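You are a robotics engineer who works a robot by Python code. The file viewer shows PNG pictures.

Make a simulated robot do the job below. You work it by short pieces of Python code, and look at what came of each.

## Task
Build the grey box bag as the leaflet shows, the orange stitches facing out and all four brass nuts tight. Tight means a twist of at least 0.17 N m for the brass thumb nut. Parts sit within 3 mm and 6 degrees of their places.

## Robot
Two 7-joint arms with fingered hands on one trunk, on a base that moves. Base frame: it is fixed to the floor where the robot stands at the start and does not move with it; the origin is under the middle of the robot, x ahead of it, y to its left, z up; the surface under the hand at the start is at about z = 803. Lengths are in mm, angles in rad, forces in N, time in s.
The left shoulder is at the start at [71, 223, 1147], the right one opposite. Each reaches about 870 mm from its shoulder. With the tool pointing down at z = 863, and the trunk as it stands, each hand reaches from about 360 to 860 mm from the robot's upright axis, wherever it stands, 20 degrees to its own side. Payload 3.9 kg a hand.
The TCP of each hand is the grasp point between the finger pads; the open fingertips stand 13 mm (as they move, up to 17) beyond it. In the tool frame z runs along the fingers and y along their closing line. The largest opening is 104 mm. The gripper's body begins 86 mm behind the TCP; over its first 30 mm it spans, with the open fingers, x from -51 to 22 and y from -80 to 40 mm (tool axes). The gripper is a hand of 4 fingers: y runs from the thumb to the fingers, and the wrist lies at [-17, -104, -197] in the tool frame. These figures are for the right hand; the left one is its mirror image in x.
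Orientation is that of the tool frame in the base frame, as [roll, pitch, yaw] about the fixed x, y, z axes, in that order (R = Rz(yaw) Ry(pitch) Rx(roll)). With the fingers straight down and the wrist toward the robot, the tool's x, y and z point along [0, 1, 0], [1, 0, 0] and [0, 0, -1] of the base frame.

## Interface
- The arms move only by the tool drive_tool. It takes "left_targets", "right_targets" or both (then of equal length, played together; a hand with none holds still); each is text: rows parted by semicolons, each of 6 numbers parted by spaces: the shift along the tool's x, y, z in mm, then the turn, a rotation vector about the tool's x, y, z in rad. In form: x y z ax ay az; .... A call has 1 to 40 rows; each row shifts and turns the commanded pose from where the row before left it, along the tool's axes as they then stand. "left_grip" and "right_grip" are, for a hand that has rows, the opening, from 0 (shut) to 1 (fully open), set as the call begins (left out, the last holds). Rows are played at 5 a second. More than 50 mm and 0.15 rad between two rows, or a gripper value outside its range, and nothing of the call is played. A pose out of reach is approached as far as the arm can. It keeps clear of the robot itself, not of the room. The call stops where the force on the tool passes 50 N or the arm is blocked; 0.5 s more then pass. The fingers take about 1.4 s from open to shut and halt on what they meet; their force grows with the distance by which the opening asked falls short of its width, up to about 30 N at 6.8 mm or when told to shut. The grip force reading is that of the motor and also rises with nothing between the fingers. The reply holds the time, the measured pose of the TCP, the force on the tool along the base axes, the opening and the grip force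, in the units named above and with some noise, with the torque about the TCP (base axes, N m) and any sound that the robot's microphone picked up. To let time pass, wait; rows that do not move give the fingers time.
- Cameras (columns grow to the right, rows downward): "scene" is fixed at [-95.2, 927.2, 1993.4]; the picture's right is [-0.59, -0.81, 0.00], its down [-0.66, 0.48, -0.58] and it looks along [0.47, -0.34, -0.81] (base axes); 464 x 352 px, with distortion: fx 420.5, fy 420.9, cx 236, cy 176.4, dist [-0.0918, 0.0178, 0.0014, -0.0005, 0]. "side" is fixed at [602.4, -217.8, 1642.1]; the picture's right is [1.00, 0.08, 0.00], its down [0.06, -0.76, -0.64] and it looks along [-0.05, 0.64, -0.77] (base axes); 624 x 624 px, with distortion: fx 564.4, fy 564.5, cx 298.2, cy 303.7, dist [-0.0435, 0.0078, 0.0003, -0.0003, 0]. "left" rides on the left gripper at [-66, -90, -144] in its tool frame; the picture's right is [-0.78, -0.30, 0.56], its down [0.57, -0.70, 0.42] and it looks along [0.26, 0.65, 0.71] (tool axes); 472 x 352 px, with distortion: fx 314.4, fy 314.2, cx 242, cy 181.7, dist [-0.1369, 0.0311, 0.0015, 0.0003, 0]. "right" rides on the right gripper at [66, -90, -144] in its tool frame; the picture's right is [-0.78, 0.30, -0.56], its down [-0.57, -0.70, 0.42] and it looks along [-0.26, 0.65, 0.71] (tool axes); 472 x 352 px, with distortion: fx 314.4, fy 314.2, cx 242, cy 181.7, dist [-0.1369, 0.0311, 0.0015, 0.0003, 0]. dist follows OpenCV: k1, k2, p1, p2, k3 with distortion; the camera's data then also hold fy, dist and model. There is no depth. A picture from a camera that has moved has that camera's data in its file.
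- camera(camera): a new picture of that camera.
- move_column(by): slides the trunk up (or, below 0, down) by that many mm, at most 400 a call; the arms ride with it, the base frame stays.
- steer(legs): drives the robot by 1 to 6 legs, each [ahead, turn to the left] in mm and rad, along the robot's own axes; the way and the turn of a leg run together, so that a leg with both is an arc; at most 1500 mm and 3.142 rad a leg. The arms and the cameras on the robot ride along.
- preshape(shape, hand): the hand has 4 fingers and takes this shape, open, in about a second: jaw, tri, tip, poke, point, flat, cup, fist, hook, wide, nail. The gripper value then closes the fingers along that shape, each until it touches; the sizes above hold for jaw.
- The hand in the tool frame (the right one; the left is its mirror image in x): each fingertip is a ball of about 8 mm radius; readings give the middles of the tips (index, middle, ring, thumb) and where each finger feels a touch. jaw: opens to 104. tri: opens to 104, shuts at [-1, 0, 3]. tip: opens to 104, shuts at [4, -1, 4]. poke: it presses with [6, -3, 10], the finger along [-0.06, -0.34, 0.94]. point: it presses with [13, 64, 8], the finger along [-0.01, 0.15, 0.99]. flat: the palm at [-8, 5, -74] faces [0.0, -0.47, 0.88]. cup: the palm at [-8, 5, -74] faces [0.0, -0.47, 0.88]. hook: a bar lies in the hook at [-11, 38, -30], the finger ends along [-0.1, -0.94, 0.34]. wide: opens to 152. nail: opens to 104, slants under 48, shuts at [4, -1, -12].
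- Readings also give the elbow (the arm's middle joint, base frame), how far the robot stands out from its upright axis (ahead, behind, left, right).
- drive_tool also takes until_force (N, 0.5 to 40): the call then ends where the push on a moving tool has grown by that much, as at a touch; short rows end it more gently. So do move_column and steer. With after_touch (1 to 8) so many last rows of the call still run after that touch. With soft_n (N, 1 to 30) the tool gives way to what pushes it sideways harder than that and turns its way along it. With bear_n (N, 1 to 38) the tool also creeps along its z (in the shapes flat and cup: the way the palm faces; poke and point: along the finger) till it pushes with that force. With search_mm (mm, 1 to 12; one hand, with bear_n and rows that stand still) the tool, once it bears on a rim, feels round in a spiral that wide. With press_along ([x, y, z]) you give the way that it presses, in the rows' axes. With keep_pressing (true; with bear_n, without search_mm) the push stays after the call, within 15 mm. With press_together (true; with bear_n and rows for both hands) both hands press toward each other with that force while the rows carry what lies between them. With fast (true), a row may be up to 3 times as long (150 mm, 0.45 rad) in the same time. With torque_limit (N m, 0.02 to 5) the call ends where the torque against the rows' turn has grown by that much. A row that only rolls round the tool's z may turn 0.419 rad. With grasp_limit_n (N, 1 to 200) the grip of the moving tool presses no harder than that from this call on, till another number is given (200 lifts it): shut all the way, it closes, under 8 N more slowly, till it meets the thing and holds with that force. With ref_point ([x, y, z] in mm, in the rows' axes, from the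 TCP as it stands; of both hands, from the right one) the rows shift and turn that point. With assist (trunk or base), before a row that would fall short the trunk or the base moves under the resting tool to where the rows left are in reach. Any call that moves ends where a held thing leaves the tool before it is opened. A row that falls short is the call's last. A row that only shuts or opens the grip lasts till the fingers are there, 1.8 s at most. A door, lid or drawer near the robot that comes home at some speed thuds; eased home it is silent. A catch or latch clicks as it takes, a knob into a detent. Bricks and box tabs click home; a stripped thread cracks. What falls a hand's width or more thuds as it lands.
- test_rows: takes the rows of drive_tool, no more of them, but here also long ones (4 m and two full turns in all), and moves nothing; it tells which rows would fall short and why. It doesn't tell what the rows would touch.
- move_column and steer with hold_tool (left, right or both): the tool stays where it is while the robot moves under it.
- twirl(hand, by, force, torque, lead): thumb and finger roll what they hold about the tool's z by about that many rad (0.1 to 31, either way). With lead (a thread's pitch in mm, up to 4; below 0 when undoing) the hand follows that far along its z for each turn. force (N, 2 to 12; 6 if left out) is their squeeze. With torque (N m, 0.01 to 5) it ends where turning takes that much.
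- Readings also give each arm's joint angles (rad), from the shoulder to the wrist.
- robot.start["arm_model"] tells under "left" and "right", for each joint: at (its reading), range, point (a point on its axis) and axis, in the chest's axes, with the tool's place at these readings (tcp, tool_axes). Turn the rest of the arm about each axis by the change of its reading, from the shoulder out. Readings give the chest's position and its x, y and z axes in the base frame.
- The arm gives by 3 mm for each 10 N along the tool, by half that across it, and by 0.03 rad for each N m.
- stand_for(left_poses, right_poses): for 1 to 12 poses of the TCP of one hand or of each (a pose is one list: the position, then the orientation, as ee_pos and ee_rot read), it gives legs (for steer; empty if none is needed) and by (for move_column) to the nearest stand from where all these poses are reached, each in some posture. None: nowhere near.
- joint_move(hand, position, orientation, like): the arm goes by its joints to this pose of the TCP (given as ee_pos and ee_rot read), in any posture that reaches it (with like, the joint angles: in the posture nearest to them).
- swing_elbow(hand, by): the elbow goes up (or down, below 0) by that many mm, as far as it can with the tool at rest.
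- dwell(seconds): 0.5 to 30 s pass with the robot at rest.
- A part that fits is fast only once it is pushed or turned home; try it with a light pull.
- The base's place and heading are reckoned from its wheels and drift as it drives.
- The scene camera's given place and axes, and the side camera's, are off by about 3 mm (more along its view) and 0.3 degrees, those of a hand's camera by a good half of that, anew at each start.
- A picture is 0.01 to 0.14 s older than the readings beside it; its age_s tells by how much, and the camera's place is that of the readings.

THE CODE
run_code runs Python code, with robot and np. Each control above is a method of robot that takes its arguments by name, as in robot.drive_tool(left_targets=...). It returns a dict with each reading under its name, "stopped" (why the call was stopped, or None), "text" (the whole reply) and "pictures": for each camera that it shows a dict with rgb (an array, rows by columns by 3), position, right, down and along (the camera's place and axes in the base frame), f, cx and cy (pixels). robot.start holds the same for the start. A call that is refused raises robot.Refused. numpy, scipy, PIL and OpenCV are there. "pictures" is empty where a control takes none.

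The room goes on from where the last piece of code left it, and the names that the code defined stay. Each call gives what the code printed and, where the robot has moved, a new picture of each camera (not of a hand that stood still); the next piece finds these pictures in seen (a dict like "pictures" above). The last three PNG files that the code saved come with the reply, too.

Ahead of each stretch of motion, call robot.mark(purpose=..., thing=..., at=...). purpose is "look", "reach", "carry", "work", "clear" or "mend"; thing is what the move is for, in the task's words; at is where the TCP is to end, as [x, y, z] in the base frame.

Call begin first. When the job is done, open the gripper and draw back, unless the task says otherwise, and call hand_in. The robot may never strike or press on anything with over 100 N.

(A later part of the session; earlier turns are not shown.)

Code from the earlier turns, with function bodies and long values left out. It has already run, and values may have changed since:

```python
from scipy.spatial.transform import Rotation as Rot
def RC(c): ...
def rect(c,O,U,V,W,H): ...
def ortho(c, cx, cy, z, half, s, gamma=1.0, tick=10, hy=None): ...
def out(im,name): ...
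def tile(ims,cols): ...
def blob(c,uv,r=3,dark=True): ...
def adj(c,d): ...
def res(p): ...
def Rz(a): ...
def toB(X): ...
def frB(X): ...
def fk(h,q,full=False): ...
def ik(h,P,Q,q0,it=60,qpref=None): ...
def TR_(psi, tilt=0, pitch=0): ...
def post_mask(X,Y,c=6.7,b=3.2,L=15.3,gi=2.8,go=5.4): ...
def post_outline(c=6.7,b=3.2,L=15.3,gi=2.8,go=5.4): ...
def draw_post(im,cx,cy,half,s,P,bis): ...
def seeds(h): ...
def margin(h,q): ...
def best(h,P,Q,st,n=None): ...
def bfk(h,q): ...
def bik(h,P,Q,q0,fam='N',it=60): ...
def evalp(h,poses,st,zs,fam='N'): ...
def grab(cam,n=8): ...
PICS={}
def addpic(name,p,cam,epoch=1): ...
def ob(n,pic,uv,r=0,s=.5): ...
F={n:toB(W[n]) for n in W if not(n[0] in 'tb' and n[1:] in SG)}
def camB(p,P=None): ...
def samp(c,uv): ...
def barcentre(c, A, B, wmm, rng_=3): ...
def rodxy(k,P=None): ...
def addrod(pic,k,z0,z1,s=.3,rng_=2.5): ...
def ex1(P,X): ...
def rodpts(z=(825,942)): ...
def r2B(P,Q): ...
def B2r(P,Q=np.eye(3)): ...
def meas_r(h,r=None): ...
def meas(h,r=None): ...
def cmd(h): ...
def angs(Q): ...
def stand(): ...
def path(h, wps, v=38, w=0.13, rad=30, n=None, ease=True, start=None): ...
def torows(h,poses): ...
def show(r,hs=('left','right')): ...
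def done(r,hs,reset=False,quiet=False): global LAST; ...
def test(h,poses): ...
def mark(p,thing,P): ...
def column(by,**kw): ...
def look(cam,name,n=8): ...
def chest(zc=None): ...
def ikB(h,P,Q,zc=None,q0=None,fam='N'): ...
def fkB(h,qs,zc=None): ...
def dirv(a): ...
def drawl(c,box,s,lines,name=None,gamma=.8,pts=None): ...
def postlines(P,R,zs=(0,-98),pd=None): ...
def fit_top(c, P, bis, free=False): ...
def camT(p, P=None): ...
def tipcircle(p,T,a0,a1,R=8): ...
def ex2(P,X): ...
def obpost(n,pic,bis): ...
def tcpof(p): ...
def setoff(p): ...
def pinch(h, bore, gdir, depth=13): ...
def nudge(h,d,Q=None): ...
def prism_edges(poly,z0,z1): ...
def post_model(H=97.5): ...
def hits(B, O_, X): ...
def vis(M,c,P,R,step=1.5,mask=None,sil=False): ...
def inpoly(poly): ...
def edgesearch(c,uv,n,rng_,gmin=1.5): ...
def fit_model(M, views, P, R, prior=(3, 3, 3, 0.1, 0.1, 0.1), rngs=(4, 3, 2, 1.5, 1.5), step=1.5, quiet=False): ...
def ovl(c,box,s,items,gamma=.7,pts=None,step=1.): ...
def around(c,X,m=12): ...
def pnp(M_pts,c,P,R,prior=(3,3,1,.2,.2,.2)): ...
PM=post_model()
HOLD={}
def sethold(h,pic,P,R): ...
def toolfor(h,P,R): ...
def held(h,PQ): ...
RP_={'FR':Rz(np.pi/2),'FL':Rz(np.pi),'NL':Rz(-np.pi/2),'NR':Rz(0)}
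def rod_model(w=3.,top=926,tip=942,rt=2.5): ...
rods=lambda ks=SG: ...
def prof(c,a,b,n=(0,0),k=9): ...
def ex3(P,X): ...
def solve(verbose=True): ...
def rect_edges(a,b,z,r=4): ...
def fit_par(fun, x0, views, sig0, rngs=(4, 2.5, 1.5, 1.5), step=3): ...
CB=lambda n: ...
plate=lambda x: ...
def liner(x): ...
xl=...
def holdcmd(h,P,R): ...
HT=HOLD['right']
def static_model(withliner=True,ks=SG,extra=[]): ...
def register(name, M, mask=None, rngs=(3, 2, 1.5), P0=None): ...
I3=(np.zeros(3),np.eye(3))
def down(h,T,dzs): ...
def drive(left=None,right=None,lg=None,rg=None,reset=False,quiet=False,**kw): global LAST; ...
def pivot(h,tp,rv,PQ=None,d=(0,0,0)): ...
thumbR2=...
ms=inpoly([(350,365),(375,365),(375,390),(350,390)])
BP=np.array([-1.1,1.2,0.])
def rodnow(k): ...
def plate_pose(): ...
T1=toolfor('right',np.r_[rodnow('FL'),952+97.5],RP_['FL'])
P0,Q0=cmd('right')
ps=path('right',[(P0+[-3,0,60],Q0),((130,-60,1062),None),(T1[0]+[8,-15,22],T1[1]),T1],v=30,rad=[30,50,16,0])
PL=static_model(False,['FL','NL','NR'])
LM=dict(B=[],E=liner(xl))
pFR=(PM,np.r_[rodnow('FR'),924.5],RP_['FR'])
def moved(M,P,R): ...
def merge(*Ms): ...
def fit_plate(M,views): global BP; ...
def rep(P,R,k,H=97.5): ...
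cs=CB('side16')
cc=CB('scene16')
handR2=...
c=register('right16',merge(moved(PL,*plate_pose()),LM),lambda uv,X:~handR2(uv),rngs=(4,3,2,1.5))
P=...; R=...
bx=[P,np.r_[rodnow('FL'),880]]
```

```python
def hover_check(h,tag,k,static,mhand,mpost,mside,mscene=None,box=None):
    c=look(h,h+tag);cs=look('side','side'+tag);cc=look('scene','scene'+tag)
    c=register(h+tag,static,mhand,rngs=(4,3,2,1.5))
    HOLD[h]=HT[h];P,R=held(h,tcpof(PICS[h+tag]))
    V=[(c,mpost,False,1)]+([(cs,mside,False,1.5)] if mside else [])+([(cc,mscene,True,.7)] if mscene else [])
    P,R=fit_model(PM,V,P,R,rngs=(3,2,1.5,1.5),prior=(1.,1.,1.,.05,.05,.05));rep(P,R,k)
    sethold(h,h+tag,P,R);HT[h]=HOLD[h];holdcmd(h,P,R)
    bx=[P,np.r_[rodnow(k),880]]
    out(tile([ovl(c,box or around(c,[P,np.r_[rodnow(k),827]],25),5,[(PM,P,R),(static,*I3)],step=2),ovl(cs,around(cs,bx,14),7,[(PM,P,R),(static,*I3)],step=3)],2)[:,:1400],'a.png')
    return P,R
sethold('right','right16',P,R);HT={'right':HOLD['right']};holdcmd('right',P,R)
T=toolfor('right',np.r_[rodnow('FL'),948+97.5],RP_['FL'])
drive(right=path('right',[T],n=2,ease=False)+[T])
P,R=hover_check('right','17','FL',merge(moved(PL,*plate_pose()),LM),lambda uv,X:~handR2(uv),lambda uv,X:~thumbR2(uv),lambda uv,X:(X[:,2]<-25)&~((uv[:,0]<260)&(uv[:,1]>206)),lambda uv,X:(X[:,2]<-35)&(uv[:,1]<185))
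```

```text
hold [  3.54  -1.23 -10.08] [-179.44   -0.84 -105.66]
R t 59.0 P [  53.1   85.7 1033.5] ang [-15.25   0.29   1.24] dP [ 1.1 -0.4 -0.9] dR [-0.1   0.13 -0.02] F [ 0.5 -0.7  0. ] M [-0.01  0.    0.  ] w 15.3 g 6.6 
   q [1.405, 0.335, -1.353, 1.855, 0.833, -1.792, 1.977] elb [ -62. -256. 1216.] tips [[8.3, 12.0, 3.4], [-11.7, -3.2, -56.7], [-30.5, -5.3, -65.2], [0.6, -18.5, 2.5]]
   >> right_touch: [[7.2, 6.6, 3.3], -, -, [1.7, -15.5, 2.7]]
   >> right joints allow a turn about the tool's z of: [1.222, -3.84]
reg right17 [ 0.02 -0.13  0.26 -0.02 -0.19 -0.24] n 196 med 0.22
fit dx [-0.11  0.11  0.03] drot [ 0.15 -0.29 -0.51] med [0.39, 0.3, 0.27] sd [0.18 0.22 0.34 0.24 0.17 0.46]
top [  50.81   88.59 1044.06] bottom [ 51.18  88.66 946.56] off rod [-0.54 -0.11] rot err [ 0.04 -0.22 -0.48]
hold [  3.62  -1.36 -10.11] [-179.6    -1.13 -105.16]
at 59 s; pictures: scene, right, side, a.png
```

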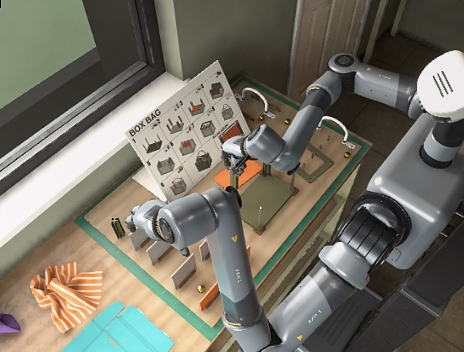

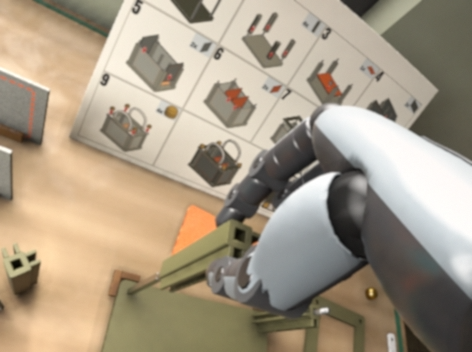

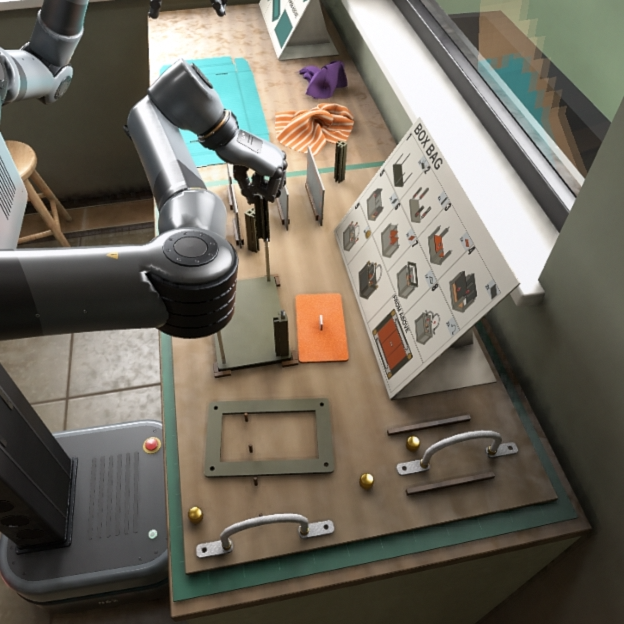

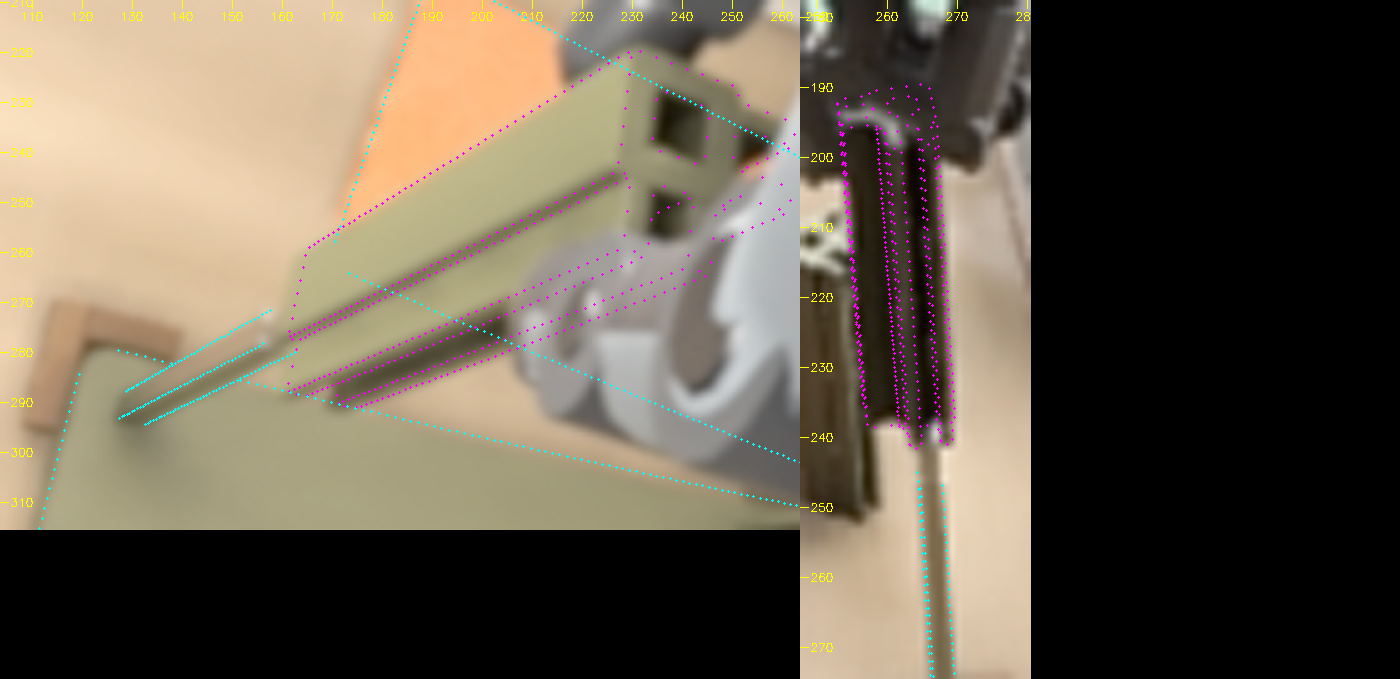

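```python
def inhand(h,tag,mpost,M=None):
    p=addpic(h+tag,grab(h,3),h);c=camT(p);p0,r0=HT[h]
    P,R=fit_model(M or PM,[(c,mpost,False,1)],p0,r0,rngs=(4,3,2,1.5),prior=(1,1,1,.05,.05,.05),quiet=True)
    a=np.degrees(Rot.from_matrix(R@r0.T).as_rotvec());print('in hand: shift',P-p0,'turn',a);return P-p0,a
def post_down(h,k,tag,mpost,z0):
    T=toolfor(h,np.r_[rodnow(k),z0+97.5],RP_[k])
    r=drive(**{h:down(h,T,[1,3,5,8,12,16,21,26,31])},until_force=3)
    d,a=inhand(h,tag,mpost)
    if r['stopped'] or np.abs(a[:2]).max()>2.5 or np.abs(d).max()>2.5: print('CHECK');return False
    n=z0-31-827
    r=drive(**{h:down(h,cmd(h),list(np.arange(5,n-3,5))+[n-2,n,n+1.5,n+3,n+4.5])},until_force=3.5)
    rep(*held(h,cmd(h)),k);return True
post_down('right','FL','18',lambda uv,X:~thumbR2(uv),946.5)
c=look('right','right19');cs=look('side','side19')
P=np.r_[rodnow('FL'),924.5];R=RP_['FL']
out(tile([ovl(c,(135,190,275,320),6,[(PM,P,R)],step=2),ovl(cs,around(cs,[P,P-[0,0,97]],18),9,[(PM,P,R)],step=3)],2)[:,:1400],'a.png')
```

```text
R t 61.2 P [  53.1   86.4 1002.5] ang [-14.74   0.23   1.24] dP [ 0.2  0.2 -0.9] dR [-0.12 -0.07  0.02] F [ 0.5 -0.1 -0.6] M [-0.02 -0.03  0.01] w 13.4 g 5.8 
   q [1.384, 0.326, -1.415, 1.836, 0.798, -1.737, 1.997] elb [ -65. -257. 1212.] tips [[7.9, 10.0, 4.2], [-11.7, -3.2, -56.7], [-29.9, -4.7, -63.9], [-1.0, -17.4, 3.8]]
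   >> right_touch: [[5.8, 5.5, 3.7], -, -, [0.0, -15.8, 2.4]]
   >> right joints allow a turn about the tool's z of: [1.222, -3.84]
in hand: shift [-0.16 -0.1   1.25] turn [ 0.45 -0.59 -0.47]
R t 64.2 P [ 53.9  87.  948.9] ang [-14.74   0.23   1.24] dP [1.1 0.7 0. ] dR [-0.12 -0.07  0.02] F [-0.4 -3.2 -1. ] M [-0.01 -0.04  0.  ] w 15.3 g 5.7 
   q [1.325, 0.293, -1.51, 1.772, 0.719, -1.655, 2.026] elb [ -68. -251. 1188.] tips [[7.9, 10.0, 4.2], [-11.7, -3.2, -56.7], [-30.7, -5.7, -64.8], [-0.5, -17.4, 2.0]]
   >> right_touch: [[6.2, 6.5, 3.8], -, -, [-0.2, -15.7, 2.2]]
   >> right joints allow a turn about the tool's z of: [1.222, -1.571]
   >> stopped in row 12 (right hand): the force on the tool changed by as much as was asked; the commanded pose now lies on the row's line, as far along as the tool got
top [ 51.72  88.77 958.51] bottom [ 51.72  88.77 861.01] off rod [-0.  0.] rot err [-0.  0.  0.]
at 64 s; pictures: scene, right, side, a.png
```

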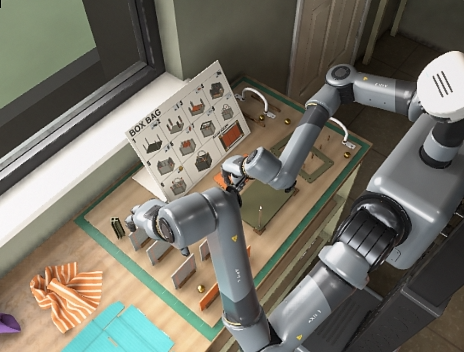

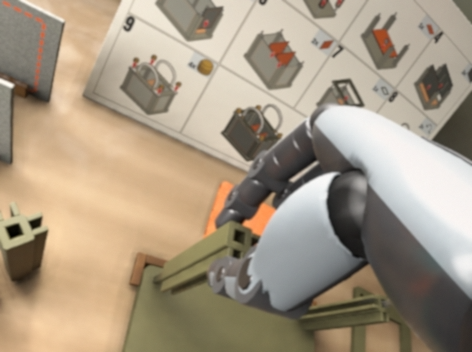

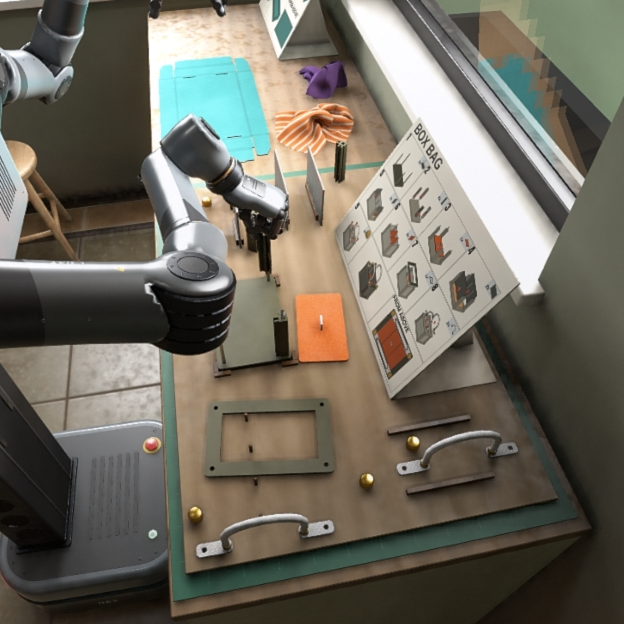

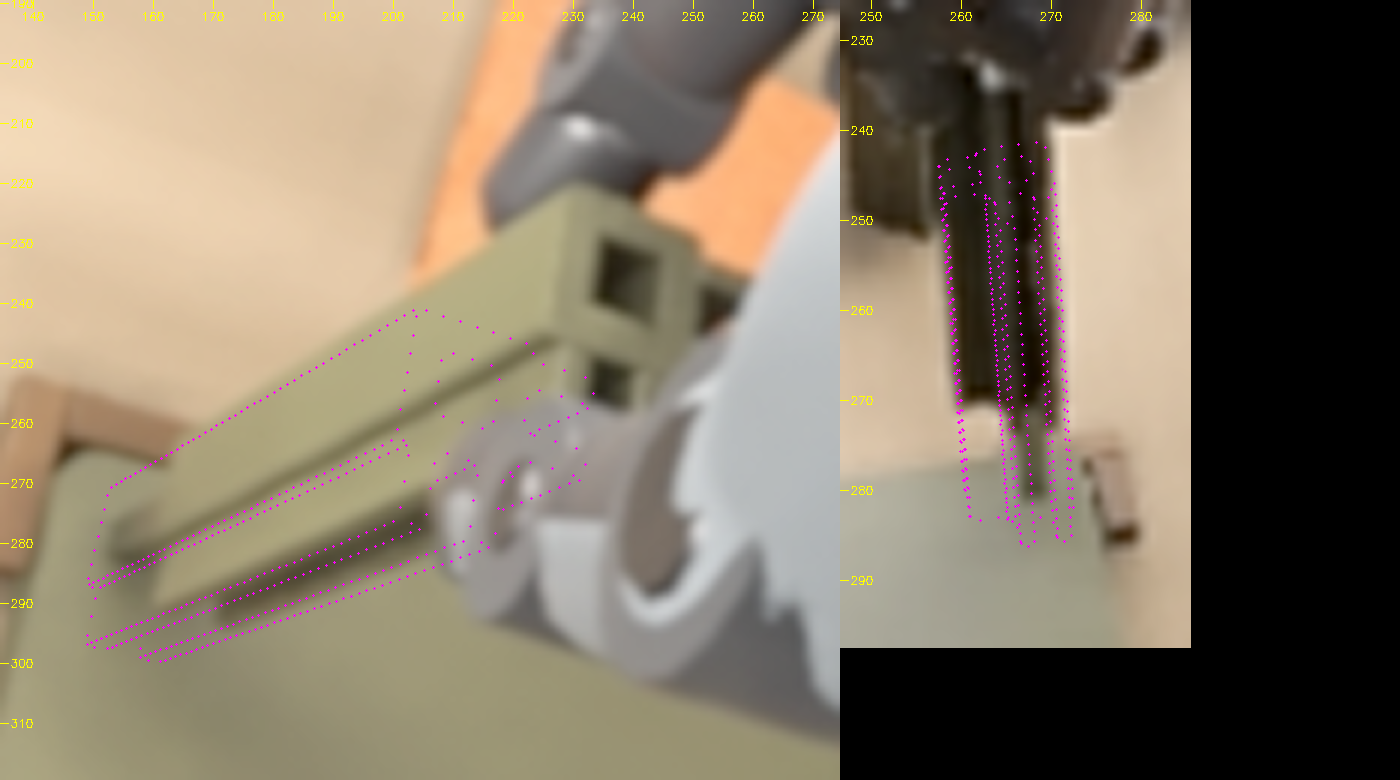

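```python
P0,Q0=cmd('right')
r=drive(right=[(P0+[-.3,-1.3,-z],Q0) for z in(2,7,12,17,22,27,31,33,34.5,36,37.5,39)],until_force=6)
rep(*held('right',cmd('right')),'FL')
if held('right',cmd('right'))[0][2]<927:
    mark('clear','corner post',cmd('right')[0]+[0,0,60])
    drive(right=[cmd('right')],rg=.29)
```

```text
R t 67.3 P [ 53.8  87.9 914.4] ang [-14.68   0.34   1.24] dP [1.2 2.9 0. ] dR [-0.01 -0.1   0.07] F [ 0.  -1.8  1. ] M [-0.01  0.    0.  ] w 15.5 g 5.9 
   q [1.276, 0.271, -1.564, 1.723, 0.661, -1.606, 2.044] elb [ -75. -251. 1169.] tips [[7.9, 10.0, 4.2], [-11.7, -3.2, -56.7], [-30.7, -5.7, -64.8], [0.3, -18.0, 2.2]]
   >> right_touch: [[6.7, 6.6, 3.9], -, -, [0.2, -15.7, 2.3]]
   >> right joints allow a turn about the tool's z of: [1.396, -1.571]
   >> stopped in row 12 (right hand): the force on the tool changed by as much as was asked; the commanded pose now lies on the row's line, as far along as the tool got
top [ 51.42  87.47 924.01] bottom [ 51.42  87.47 826.51] off rod [-0.3 -1.3] rot err [-0.  0.  0.]
R t 68.7 P [ 52.7  86.4 911.9] ang [-14.62   0.23   1.24] dP [ 0.2  1.4 -2.5] dR [-0.12 -0.07  0.13] F [0.7 0.2 0.6] M [-0.03  0.02  0.01] w 31.4 g 0.0 
   q [1.276, 0.269, -1.564, 1.721, 0.661, -1.606, 2.044] elb [ -75. -251. 1169.] tips [[9.2, 21.8, 3.5], [-11.4, -2.9, -47.2], [-30.3, -6.6, -55.2], [0.1, -23.9, 2.7]]
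   >> left_mean force: [0.05, -0.03, -0.07]
   >> right_mean force: [0.28, -0.46, 0.38]
   >> right joints allow a turn about the tool's z of: [1.396, -1.571]
at 69 s; pictures: scene, right, side
```

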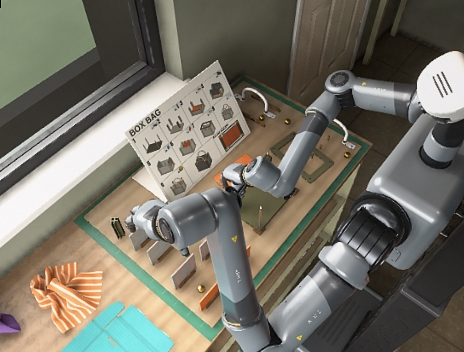

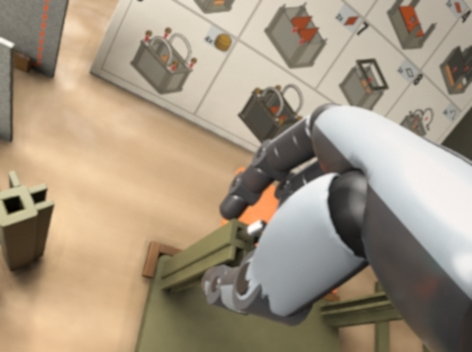

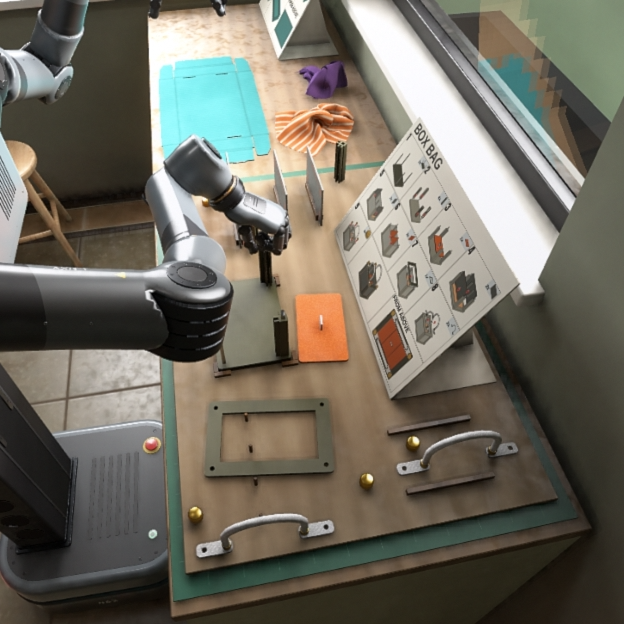

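```python
st,zc=stand()
zs=[1248,1300,1350,1400,1450,1485]
PP={'B':((34,196,905),(30,0)),'Bh':((34,196,1050),(30,0)),'NL':((-53,88,915),(-13,0)),'NLh':((-53,88,1045),(-13,0)),'lin':((130,-34,832),(-8,0)),'linp':((0,0,840),(0,0)),'linh':((0,0,990),(0,0)),'SW1':((10,244,905),(0,0)),'SW1h':((10,244,1050),(0,0)),'SWR':((0,-88,915),(90,0)),'SWRh':((0,-88,1040),(90,0)),'LWn':((-53,0,1035),(0,0)),'D1':((-91,235,880),(0,0))}
m=evalp('right',list(PP.values()),st,zs)[0]
for i,n in enumerate(PP):print('r',n.ljust(7),' '.join('%4.2f'%x if x>=0 else '  - ' for x in m[i]))
PP={'A':((269,387,905),(56,0)),'Ah':((269,387,1000),(56,0)),'NR':((-53,-88,915),(-77,0)),'NRh':((-53,-88,1045),(-77,0)),'LW1':((191,315,905),(0,0)),'LWn':((-53,0,915),(0,0)),'LWnh':((-53,0,1035),(0,0)),'LWf':((53,0,915),(180,0)),'LWfh':((53,0,1035),(180,0)),'SW2':((9,359,905),(0,0)),'SW2h':((9,359,1040),(0,0)),'D1':((-91,235,880),(0,0)),'D1h':((-91,235,1020),(0,0)),'D2h':((-91,353,1020),(0,0)),'Dp':((0,-28,905),(-90,0))}
m=evalp('left',list(PP.values()),st,zs)[0]
for i,n in enumerate(PP):print('l',n.ljust(7),' '.join('%4.2f'%x if x>=0 else '  - ' for x in m[i]))
c=look('right','right20')
c=register('right20',merge(moved(static_model(False,[]),*plate_pose())),lambda uv,X:~handR2(uv),rngs=(4,3,2,1.5))
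P,R=fit_model(PM,[(c,None,False,1)],F['pB'],Rz(np.radians(-47)),prior=(2,2,.3,.002,.002,.05),rngs=(3,2,1.5,1.5));print(P,np.degrees(Rot.from_matrix(R).as_euler('xyz')));PB=(P,R)
out(ovl(c,(0,100,280,352),5,[(PM,P,R),(PM,np.r_[rodnow('FL'),924.5],RP_['FL'])],step=2),'a.png')
```

```text
r B       0.50 0.44 0.38 0.31 0.20 0.07
r Bh      0.66 0.61 0.55 0.49 0.43 0.39
r NL      0.21 0.27 0.32 0.34 0.34 0.32
r NLh     0.34 0.36 0.13 0.24 0.30 0.33
r lin     0.64 0.67 0.61 0.53 0.42 0.22
r linp    0.52 0.66 0.64 0.60 0.54 0.48
r linh    0.23 0.26 0.38 0.52 0.66 0.65
r SW1     0.20 0.12 0.04   -    -    - 
r SW1h    0.38 0.32 0.25 0.19 0.11 0.06
r SWR     0.37 0.46 0.57 0.70 0.86 0.99
r SWRh    0.25 0.28 0.33 0.41 0.51 0.59
r LWn     0.03 0.06 0.28 0.42 0.54 0.62
r D1      0.15 0.10 0.05   -    -    - 
l A       0.68 0.79 0.75 0.43   -    - 
l Ah      0.58 0.62 0.70 0.80 0.72 0.51
l NR      0.24 0.34 0.46 0.60 0.76 0.88
l NRh     0.08 0.13 0.19 0.28 0.39 0.48
l LW1     0.77 0.88 1.01 1.17 1.11 0.93
l LWn     0.22 0.31 0.43 0.58 0.74 0.80
l LWnh      -  0.12 0.20 0.27 0.38 0.47
l LWf     0.33 0.36 0.39 0.40 0.41   - 
l LWfh    0.23 0.28 0.32 0.35 0.38 0.39
l SW2     0.29 0.42 0.54 0.68 0.85 0.97
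l SW2h    0.11 0.15 0.22 0.34 0.45 0.54
l D1        -  0.15 0.31 0.49 0.68 0.76
l D1h       -    -    -  0.04 0.18 0.30
l D2h       -    -    -  0.12 0.29 0.43
l Dp      0.39 0.48 0.60 0.74 0.90 0.94
reg right20 [ 0.08 -1.4   0.09 -0.01 -0.   -0.  ] n 20 med 0.07
fit dx [-0.97 -1.09  0.  ] drot [-0.    0.58 -0.28] med [0.28] sd [0.14 0.07 0.15 0.05 0.18 0.43]
[ 32.68 194.91 913.68] [ -0.43   0.39 -47.28]
at 69 s; pictures: a.png
```

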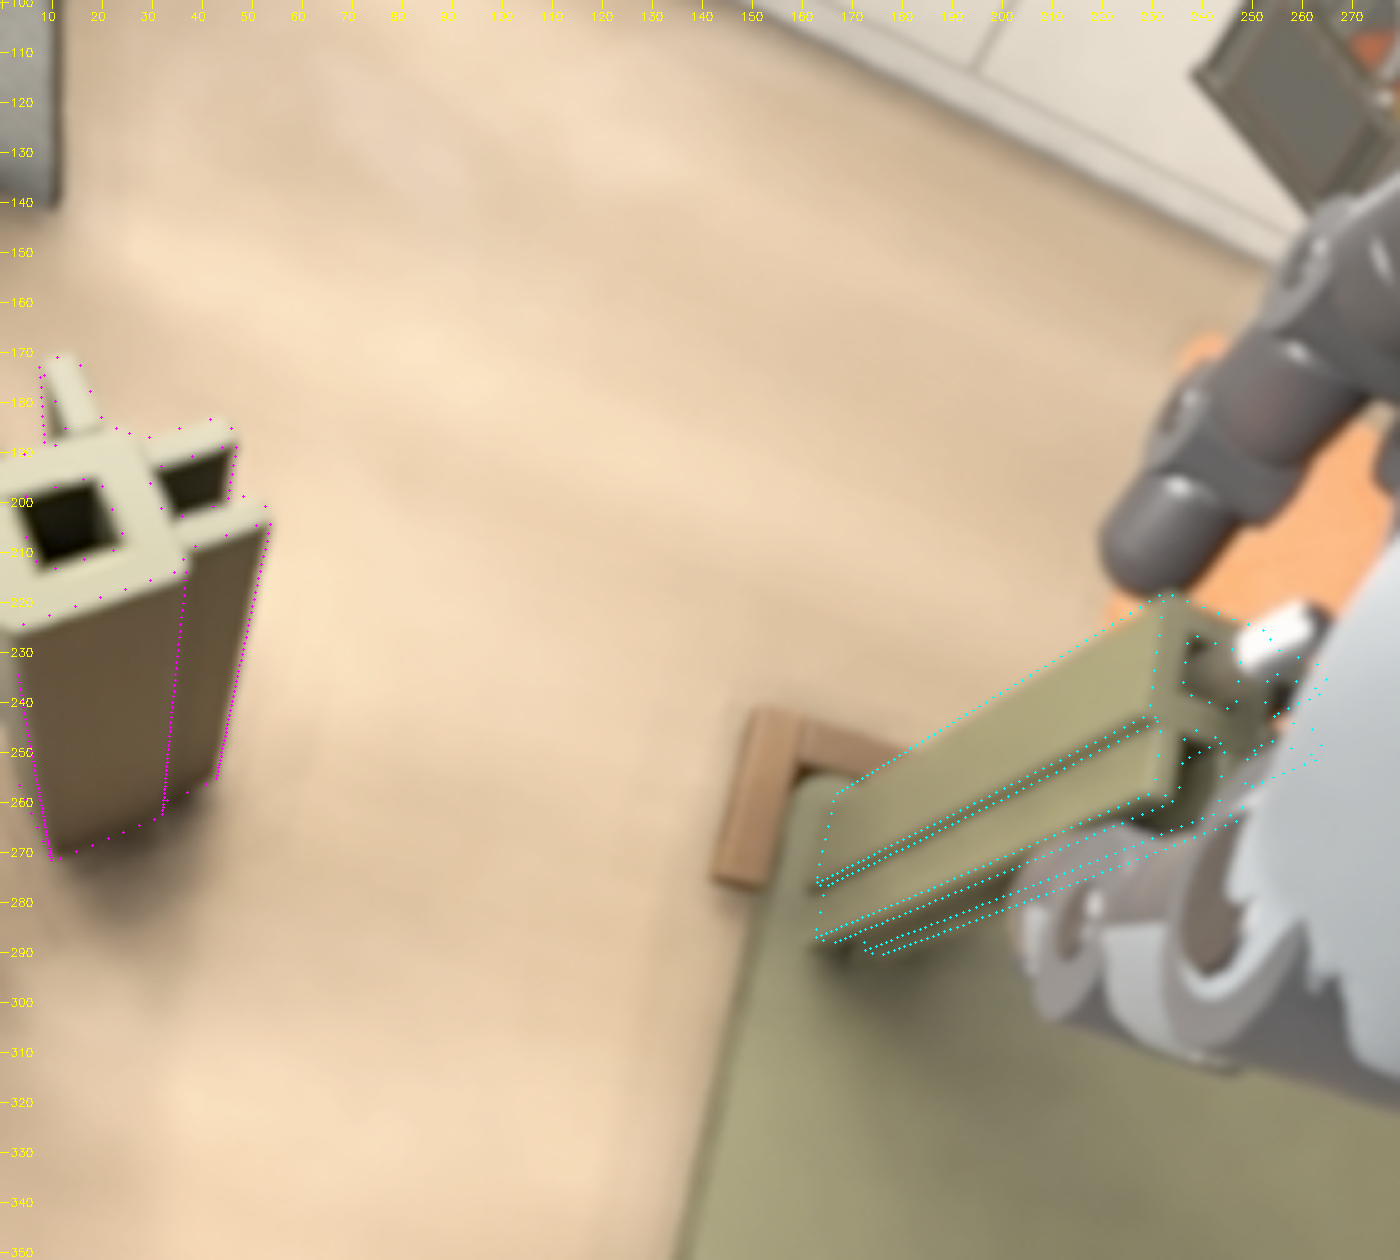

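```python
MID={'right':np.array([3.8,-3.8,3.3]),'left':np.array([-3.8,-3.8,3.3])}
def pinch(h,bore,gdir,depth=13): return np.array(bore)+2.7*dirv(gdir)+[0,0,-depth]
mark('clear','corner post',cmd('right')[0]+[0,0,130])
column(130)
Q=TR_(43-13.5,2);Pg=pinch('right',[33.3,195.4,913.7],43,12)-Q@MID['right'];print(Pg)
mark('reach','corner post',Pg)
ps=path('right',[(Pg+[3,-3,60],Q),(Pg+[0,0,30],Q)],v=26,rad=[25,0]);test('right',ps+[(Pg,Q)]+path('right',[(Pg+[0,0,140],Q),((-53,88,1040),TR_(-14)),((-53,88,912),TR_(-14))],start=(Pg,Q)))
drive(right=ps,rg=.34)
c=look('right','right21');cs=look('side','side21');setoff(PICS['right21'])
thumbR3=inpoly([(198,285),(204,273),(222,266),(238,270),(245,255),(256,243),(262,222),(280,195),(300,175),(472,130),(472,352),(200,330)])
P,R=fit_model(PM,[(c,lambda uv,X:~thumbR3(uv),False,1)],*PB,prior=(2,2,.3,.002,.002,.05),rngs=(4,3,2,1.5,1.5));print(P,np.degrees(Rot.from_matrix(R).as_euler('xyz')))
out(ovl(c,(60,150,300,352),5,[(PM,P,R)],step=2,pts=[F['SW1r']]),'a.png')
```

```text
L t 70.9 P [ -26.6  412.8 1343.8] ang [-1.34 -0.11  0.03] dP [ 0.5  0.3 -1.4] dR [-0.06 -0.11 -0.11] F [ 0.7 -0.5 -0.1] M [-0.01 -0.01  0.  ] w 103.9 g 0.0 
   q [0.07, 1.005, 0.801, 2.276, 1.274, -1.972, 0.291] elb [-321.  439. 1244.] tips [[-12.0, 59.2, 2.6], [11.2, 59.8, 4.3], [35.5, 60.0, -1.0], [-0.3, -59.9, 1.2]]
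R t 70.9 P [  53.    86.7 1042.6] ang [-14.62   0.23   1.24] dP [ 0.5  1.8 -1.8] dR [-0.12 -0.07  0.13] F [-0.1 -0.3  0.9] M [-0.01  0.   -0.02] w 31.3 g 0.0 
   q [1.269, 0.265, -1.562, 1.717, 0.654, -1.607, 2.039] elb [ -77. -249. 1299.] tips [[9.2, 21.8, 3.5], [-10.9, -2.8, -46.1], [-30.0, -7.2, -53.9], [0.1, -23.9, 2.7]]
[ 40.51 195.71 904.87]
every row is in reach
right fingertips at the last pose, as now bent (base frame): [[395.0, 501.0, 907.0], [370.0, 480.0, 957.0], [367.0, 461.0, 965.0], [349.0, 491.0, 908.0]]
R t 73.3 P [ 41.9 199.5 934.7] ang [29.32  2.23 -0.03] dP [ 1.4  3.8 -0.2] dR [ 0.22  0.09 -0.18] F [ 0.1 -0.8  0.2] M [ 0.01 -0.01 -0.01] w 35.7 g 0.1 
   q [1.236, 0.035, -1.803, 1.297, 0.51, -0.86, 1.573] elb [ -96. -190. 1271.] tips [[8.8, 25.2, 3.9], [-10.9, -2.8, -46.1], [-30.0, -7.2, -53.9], [-0.1, -26.3, 3.1]]
   >> right joints allow a turn about the tool's z of: [0.698, -0.873]
right tcp [ 41.6  198.01 932.94] [29.27  2.13  0.07] off [ 1.09  2.31 -1.93] ee [ 1.39  3.84 -0.17]
fit dx [ 1.98  0.28 -1.8 ] drot [ 0.19  0.   -0.94] med [0.29] sd [0.69 0.1  1.13 0.14 0.06 0.39]
[ 34.66 195.19 911.88] [ -0.3    0.53 -48.22]
at 73 s; pictures: scene, right, left, side, a.png
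```

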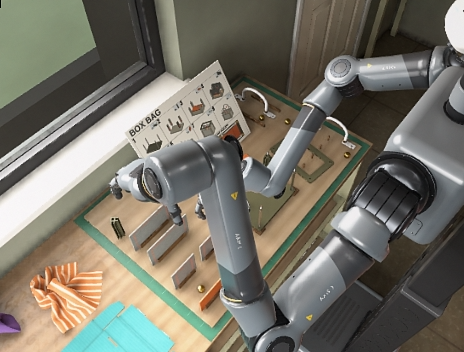

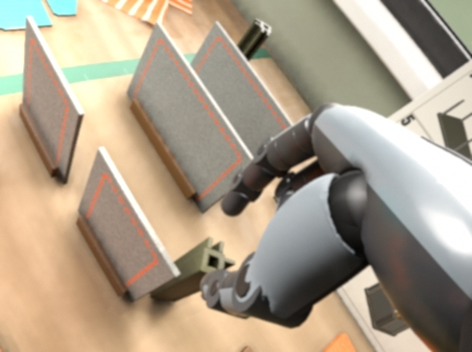

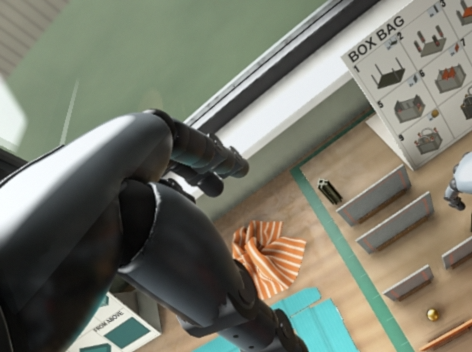

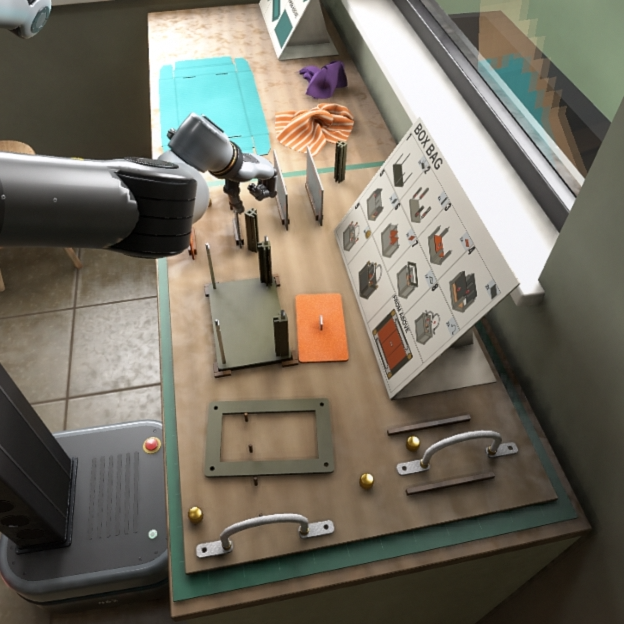

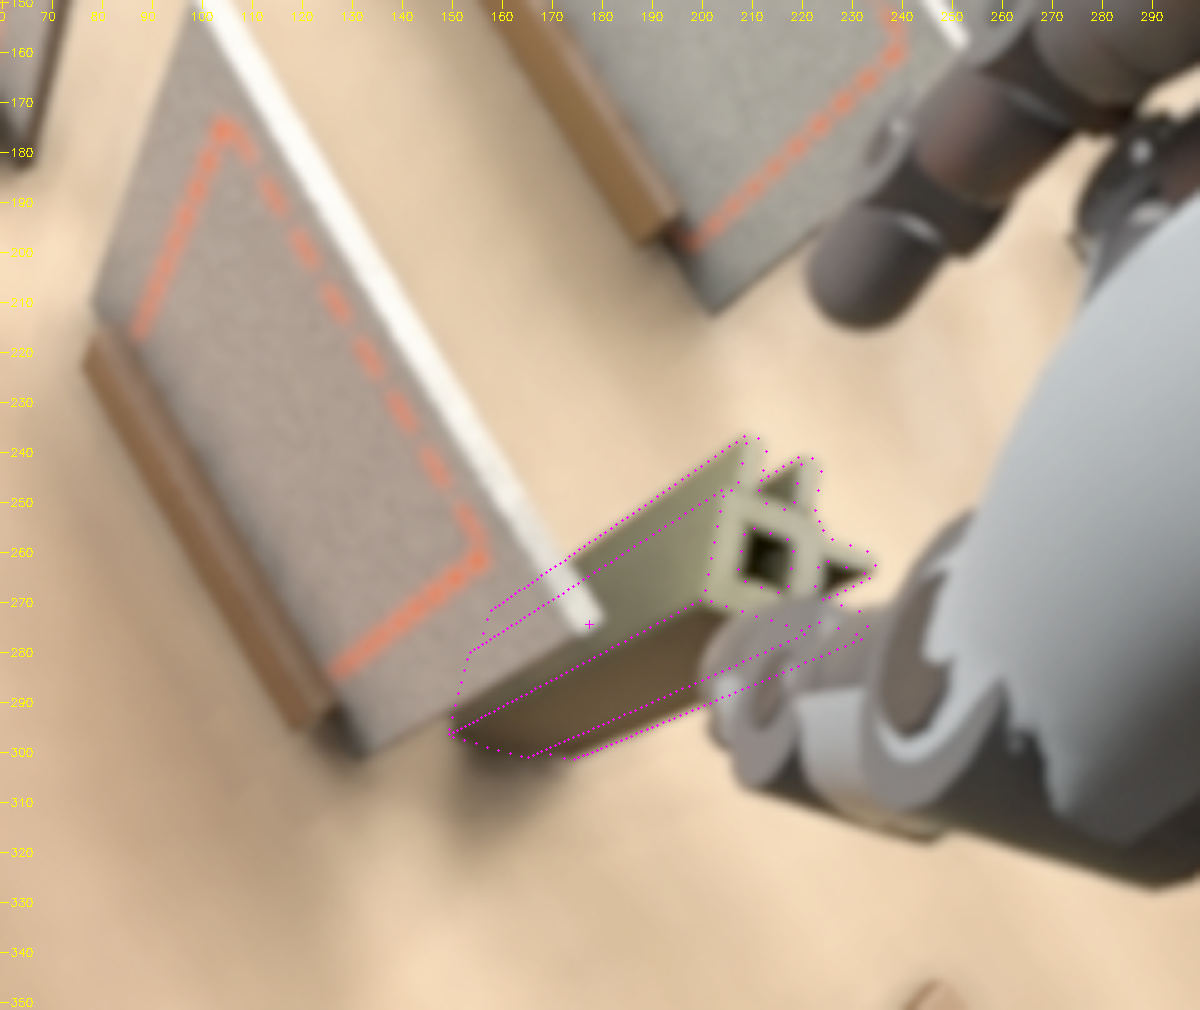

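```python
Pt,Qt=tcpof(PICS['right21'])
d=pinch('right',P,42.5,12)-Qt@MID['right']-Pt;print(d)
Pg=cmd('right')[0]+d;Q=cmd('right')[1]
drive(right=path('right',[(Pg+[0,0,18],Q),(Pg,Q)],v=12,rad=6))
c=look('right','right22')
P,R=fit_model(PM,[(c,lambda uv,X:~thumbR3(uv),False,1)],np.r_[33.5,195.3,913.7],R,prior=(2,2,.3,.002,.002,.05),rngs=(4,3,2,1.5,1.5));Pt,Qt=tcpof(PICS['right22'])
d=pinch('right',P,42.5,12)-Qt@MID['right']-Pt;print(P,d,'tool',d@Qt)
im1=ovl(c,(140,190,280,310),5,[(PM,P,R)],step=2)
if np.linalg.norm(d[:2])<2:
    drive(right=[cmd('right')],rg=0,grasp_limit_n=5)
    c=look('right','right23');cs=look('side','side23')
    P,R=fit_model(PM,[(c,lambda uv,X:~thumbR2(uv),False,1)],P,R,prior=(2,2,.3,.04,.04,.08),rngs=(5,4,3,2,1.5,1.5));print(P,np.degrees(Rot.from_matrix(R).as_euler('xyz')),P+R@[0,0,-97.5])
    sethold('right','right23',P,R)
    out(tile([im1,ovl(c,(140,190,280,310),5,[(PM,P,R)],step=2)],2),'a.png')
else: out(im1,'a.png')
```

```text
[  0.29  -2.56 -29.9 ]
R t 74.5 P [ 41.6 194.  903.2] ang [29.32  2.23 -0.03] dP [ 0.8  0.9 -1.8] dR [ 0.22  0.09 -0.18] F [-0.7 -0.8  0.1] M [ 0.01  0.01 -0.01] w 35.7 g 0.0 
   q [1.173, -0.002, -1.834, 1.203, 0.461, -0.808, 1.58] elb [-105. -186. 1250.] tips [[8.8, 25.2, 3.9], [-10.9, -2.8, -46.1], [-30.0, -7.2, -53.9], [-0.1, -26.3, 3.1]]
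   >> right joints allow a turn about the tool's z of: [0.524, -1.047]
fit dx [-1.07 -1.49 -0.01] drot [-0.06  0.    0.01] med [0.34] sd [0.19 0.09 0.15 0.12 0.06 0.37]
[ 32.43 193.81 913.69] [-1.11  1.33  2.23] tool [ 1.78 -0.32 -2.17]
R t 76.0 P [ 41.6 194.  903.4] ang [29.32  2.23 -0.03] dP [ 0.8  0.9 -1.6] dR [ 0.22  0.09 -0.18] F [-0.   0.2  0.7] M [ 0.01 -0.03  0.03] w 18.4 g 4.9 
   q [1.173, -0.002, -1.834, 1.204, 0.461, -0.808, 1.58] elb [-108. -185. 1248.] tips [[7.5, 15.0, 4.3], [-11.4, -3.4, -51.6], [-29.6, -7.2, -58.7], [-0.3, -19.4, 2.4]]
   >> left_mean force: [0.04, -0.09, 0.0]
   >> right_mean force: [-0.02, 0.06, 0.21]
   >> right_touch: [[6.8, 10.8, 3.4], -, -, [1.1, -11.8, 2.2]]
   >> right joints allow a turn about the tool's z of: [0.524, -1.047]
fit dx [ 0.09 -0.8  -0.02] drot [ 0.33 -0.04  1.24] med [0.34] sd [0.21 0.09 0.16 0.12 0.29 0.41]
[ 32.52 193.01 913.67] [ -0.1    0.71 -46.96] [ 31.58 193.77 816.17]
hold [  4.63  -7.04 -10.66] [179.5    1.42 166.24]
at 76 s; pictures: scene, right, side, a.png
```

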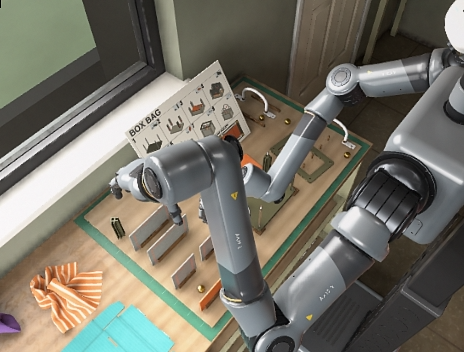

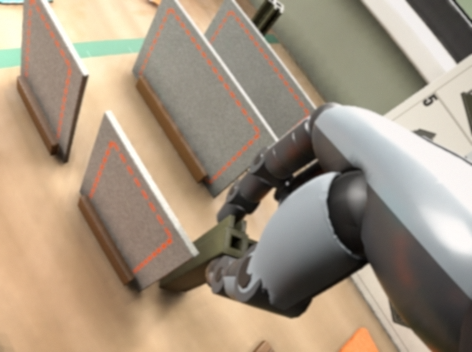

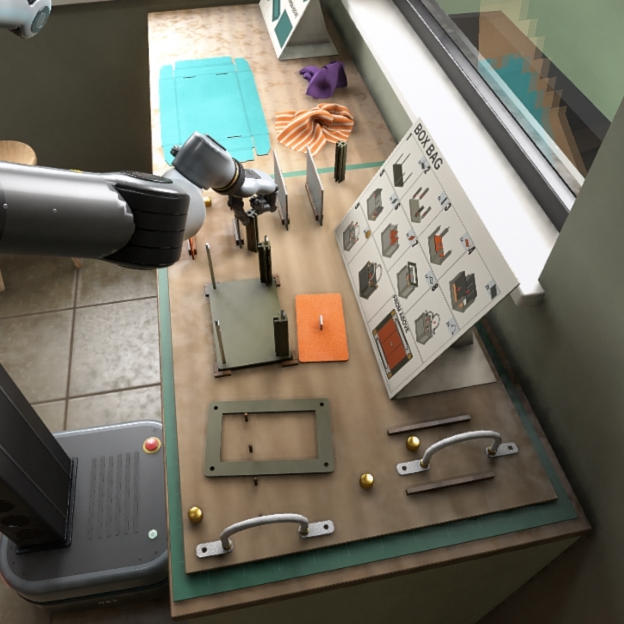

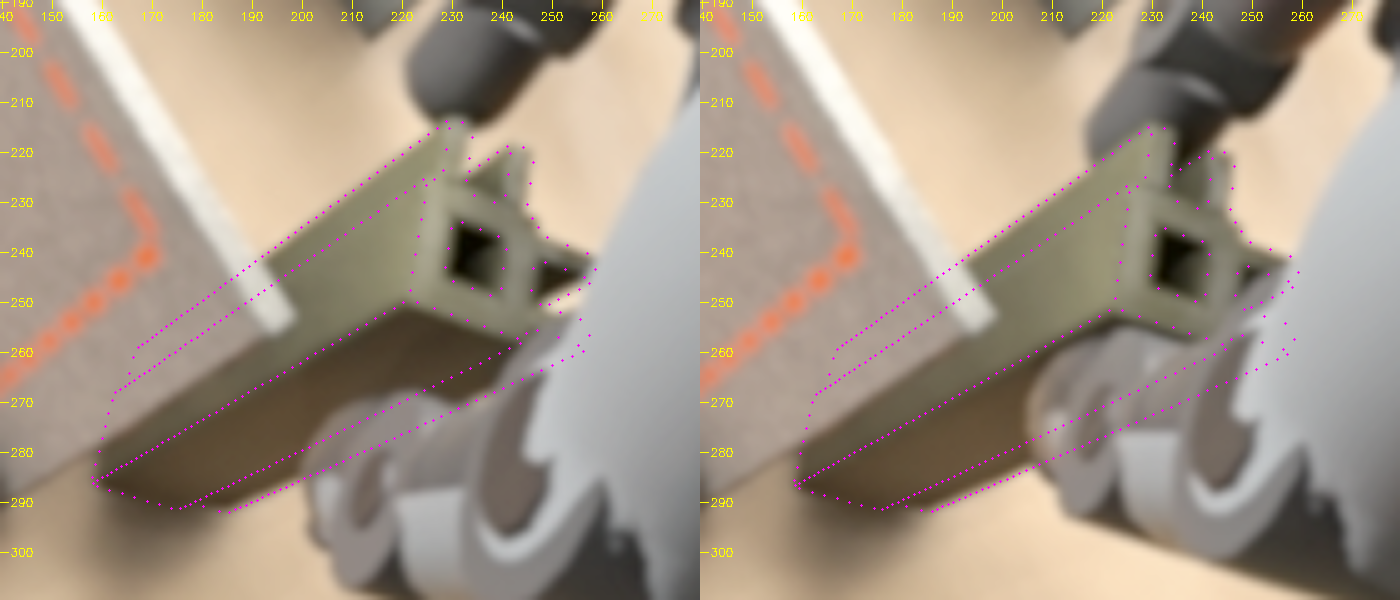

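```python
HT['right']=HOLD['right']
T1=toolfor('right',np.r_[rodnow('NL'),951+97.5],RP_['NL']);print(T1[0],angs(T1[1]))
P0,Q0=cmd('right')
mark('carry','corner post',toolfor('right',np.r_[rodnow('NL'),924.5],RP_['NL'])[0])
ps=path('right',[(P0+[5,-5,50],Q0),(P0+[0,-20,150],Q0),(T1[0]+[8,10,20],T1[1]),T1],v=30,rad=[25,40,15,0]);test('right',ps)
drive(right=ps)
c=look('right','right24');cs=look('side','side24');cc=look('scene','scene24')
P,R=held('right',tcpof(PICS['right24']))
PL=static_model(False,['NL','NR']);pFL=(PM,np.r_[rodnow('FL'),924.5],RP_['FL']);pFR=(PM,np.r_[rodnow('FR'),924.5],RP_['FR'])
out(ovl(c,(60,130,330,352),5,[(PM,P,R),(PL,*plate_pose()),(LM,*I3),pFL,pFR],step=2),'a.png')
out(tile([ovl(cs,(175,170,305,385),5,[(PM,P,R),(PL,*plate_pose()),pFR,pFL],step=3),ovl(cc,(215,150,310,240),7,[(PM,P,R),(PL,*plate_pose()),pFR],step=4)],2),'b.png')
```

```text
[ -47.96   82.79 1037.74] [-13.75   1.5   -0.15]
every row is in reach
right fingertips at the last pose, as now bent (base frame): [[394.0, 496.0, 1033.0], [376.0, 475.0, 1087.0], [373.0, 456.0, 1095.0], [360.0, 487.0, 1033.0]]
R t 79.3 P [ -47.6   84.3 1034.6] ang [-13.71   1.55   0.03] dP [ 0.4  1.5 -3.1] dR [0.09 0.16 0.04] F [-0.1 -0.2  0.3] M [ 0.02  0.03 -0.01] w 18.7 g 5.2 
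   q [1.244, 0.262, -1.667, 1.984, 0.595, -1.761, 2.272] elb [ -79. -252. 1287.] tips [[7.5, 15.0, 4.3], [-10.6, -3.1, -55.7], [-30.0, -6.4, -62.0], [-0.3, -19.4, 2.4]]
   >> right_touch: [[6.6, 10.3, 3.9], -, -, [0.6, -12.0, 2.7]]
   >> right joints allow a turn about the tool's z of: [0.873, -3.142]
at 79 s; pictures: scene, right, side, a.png, b.png
```

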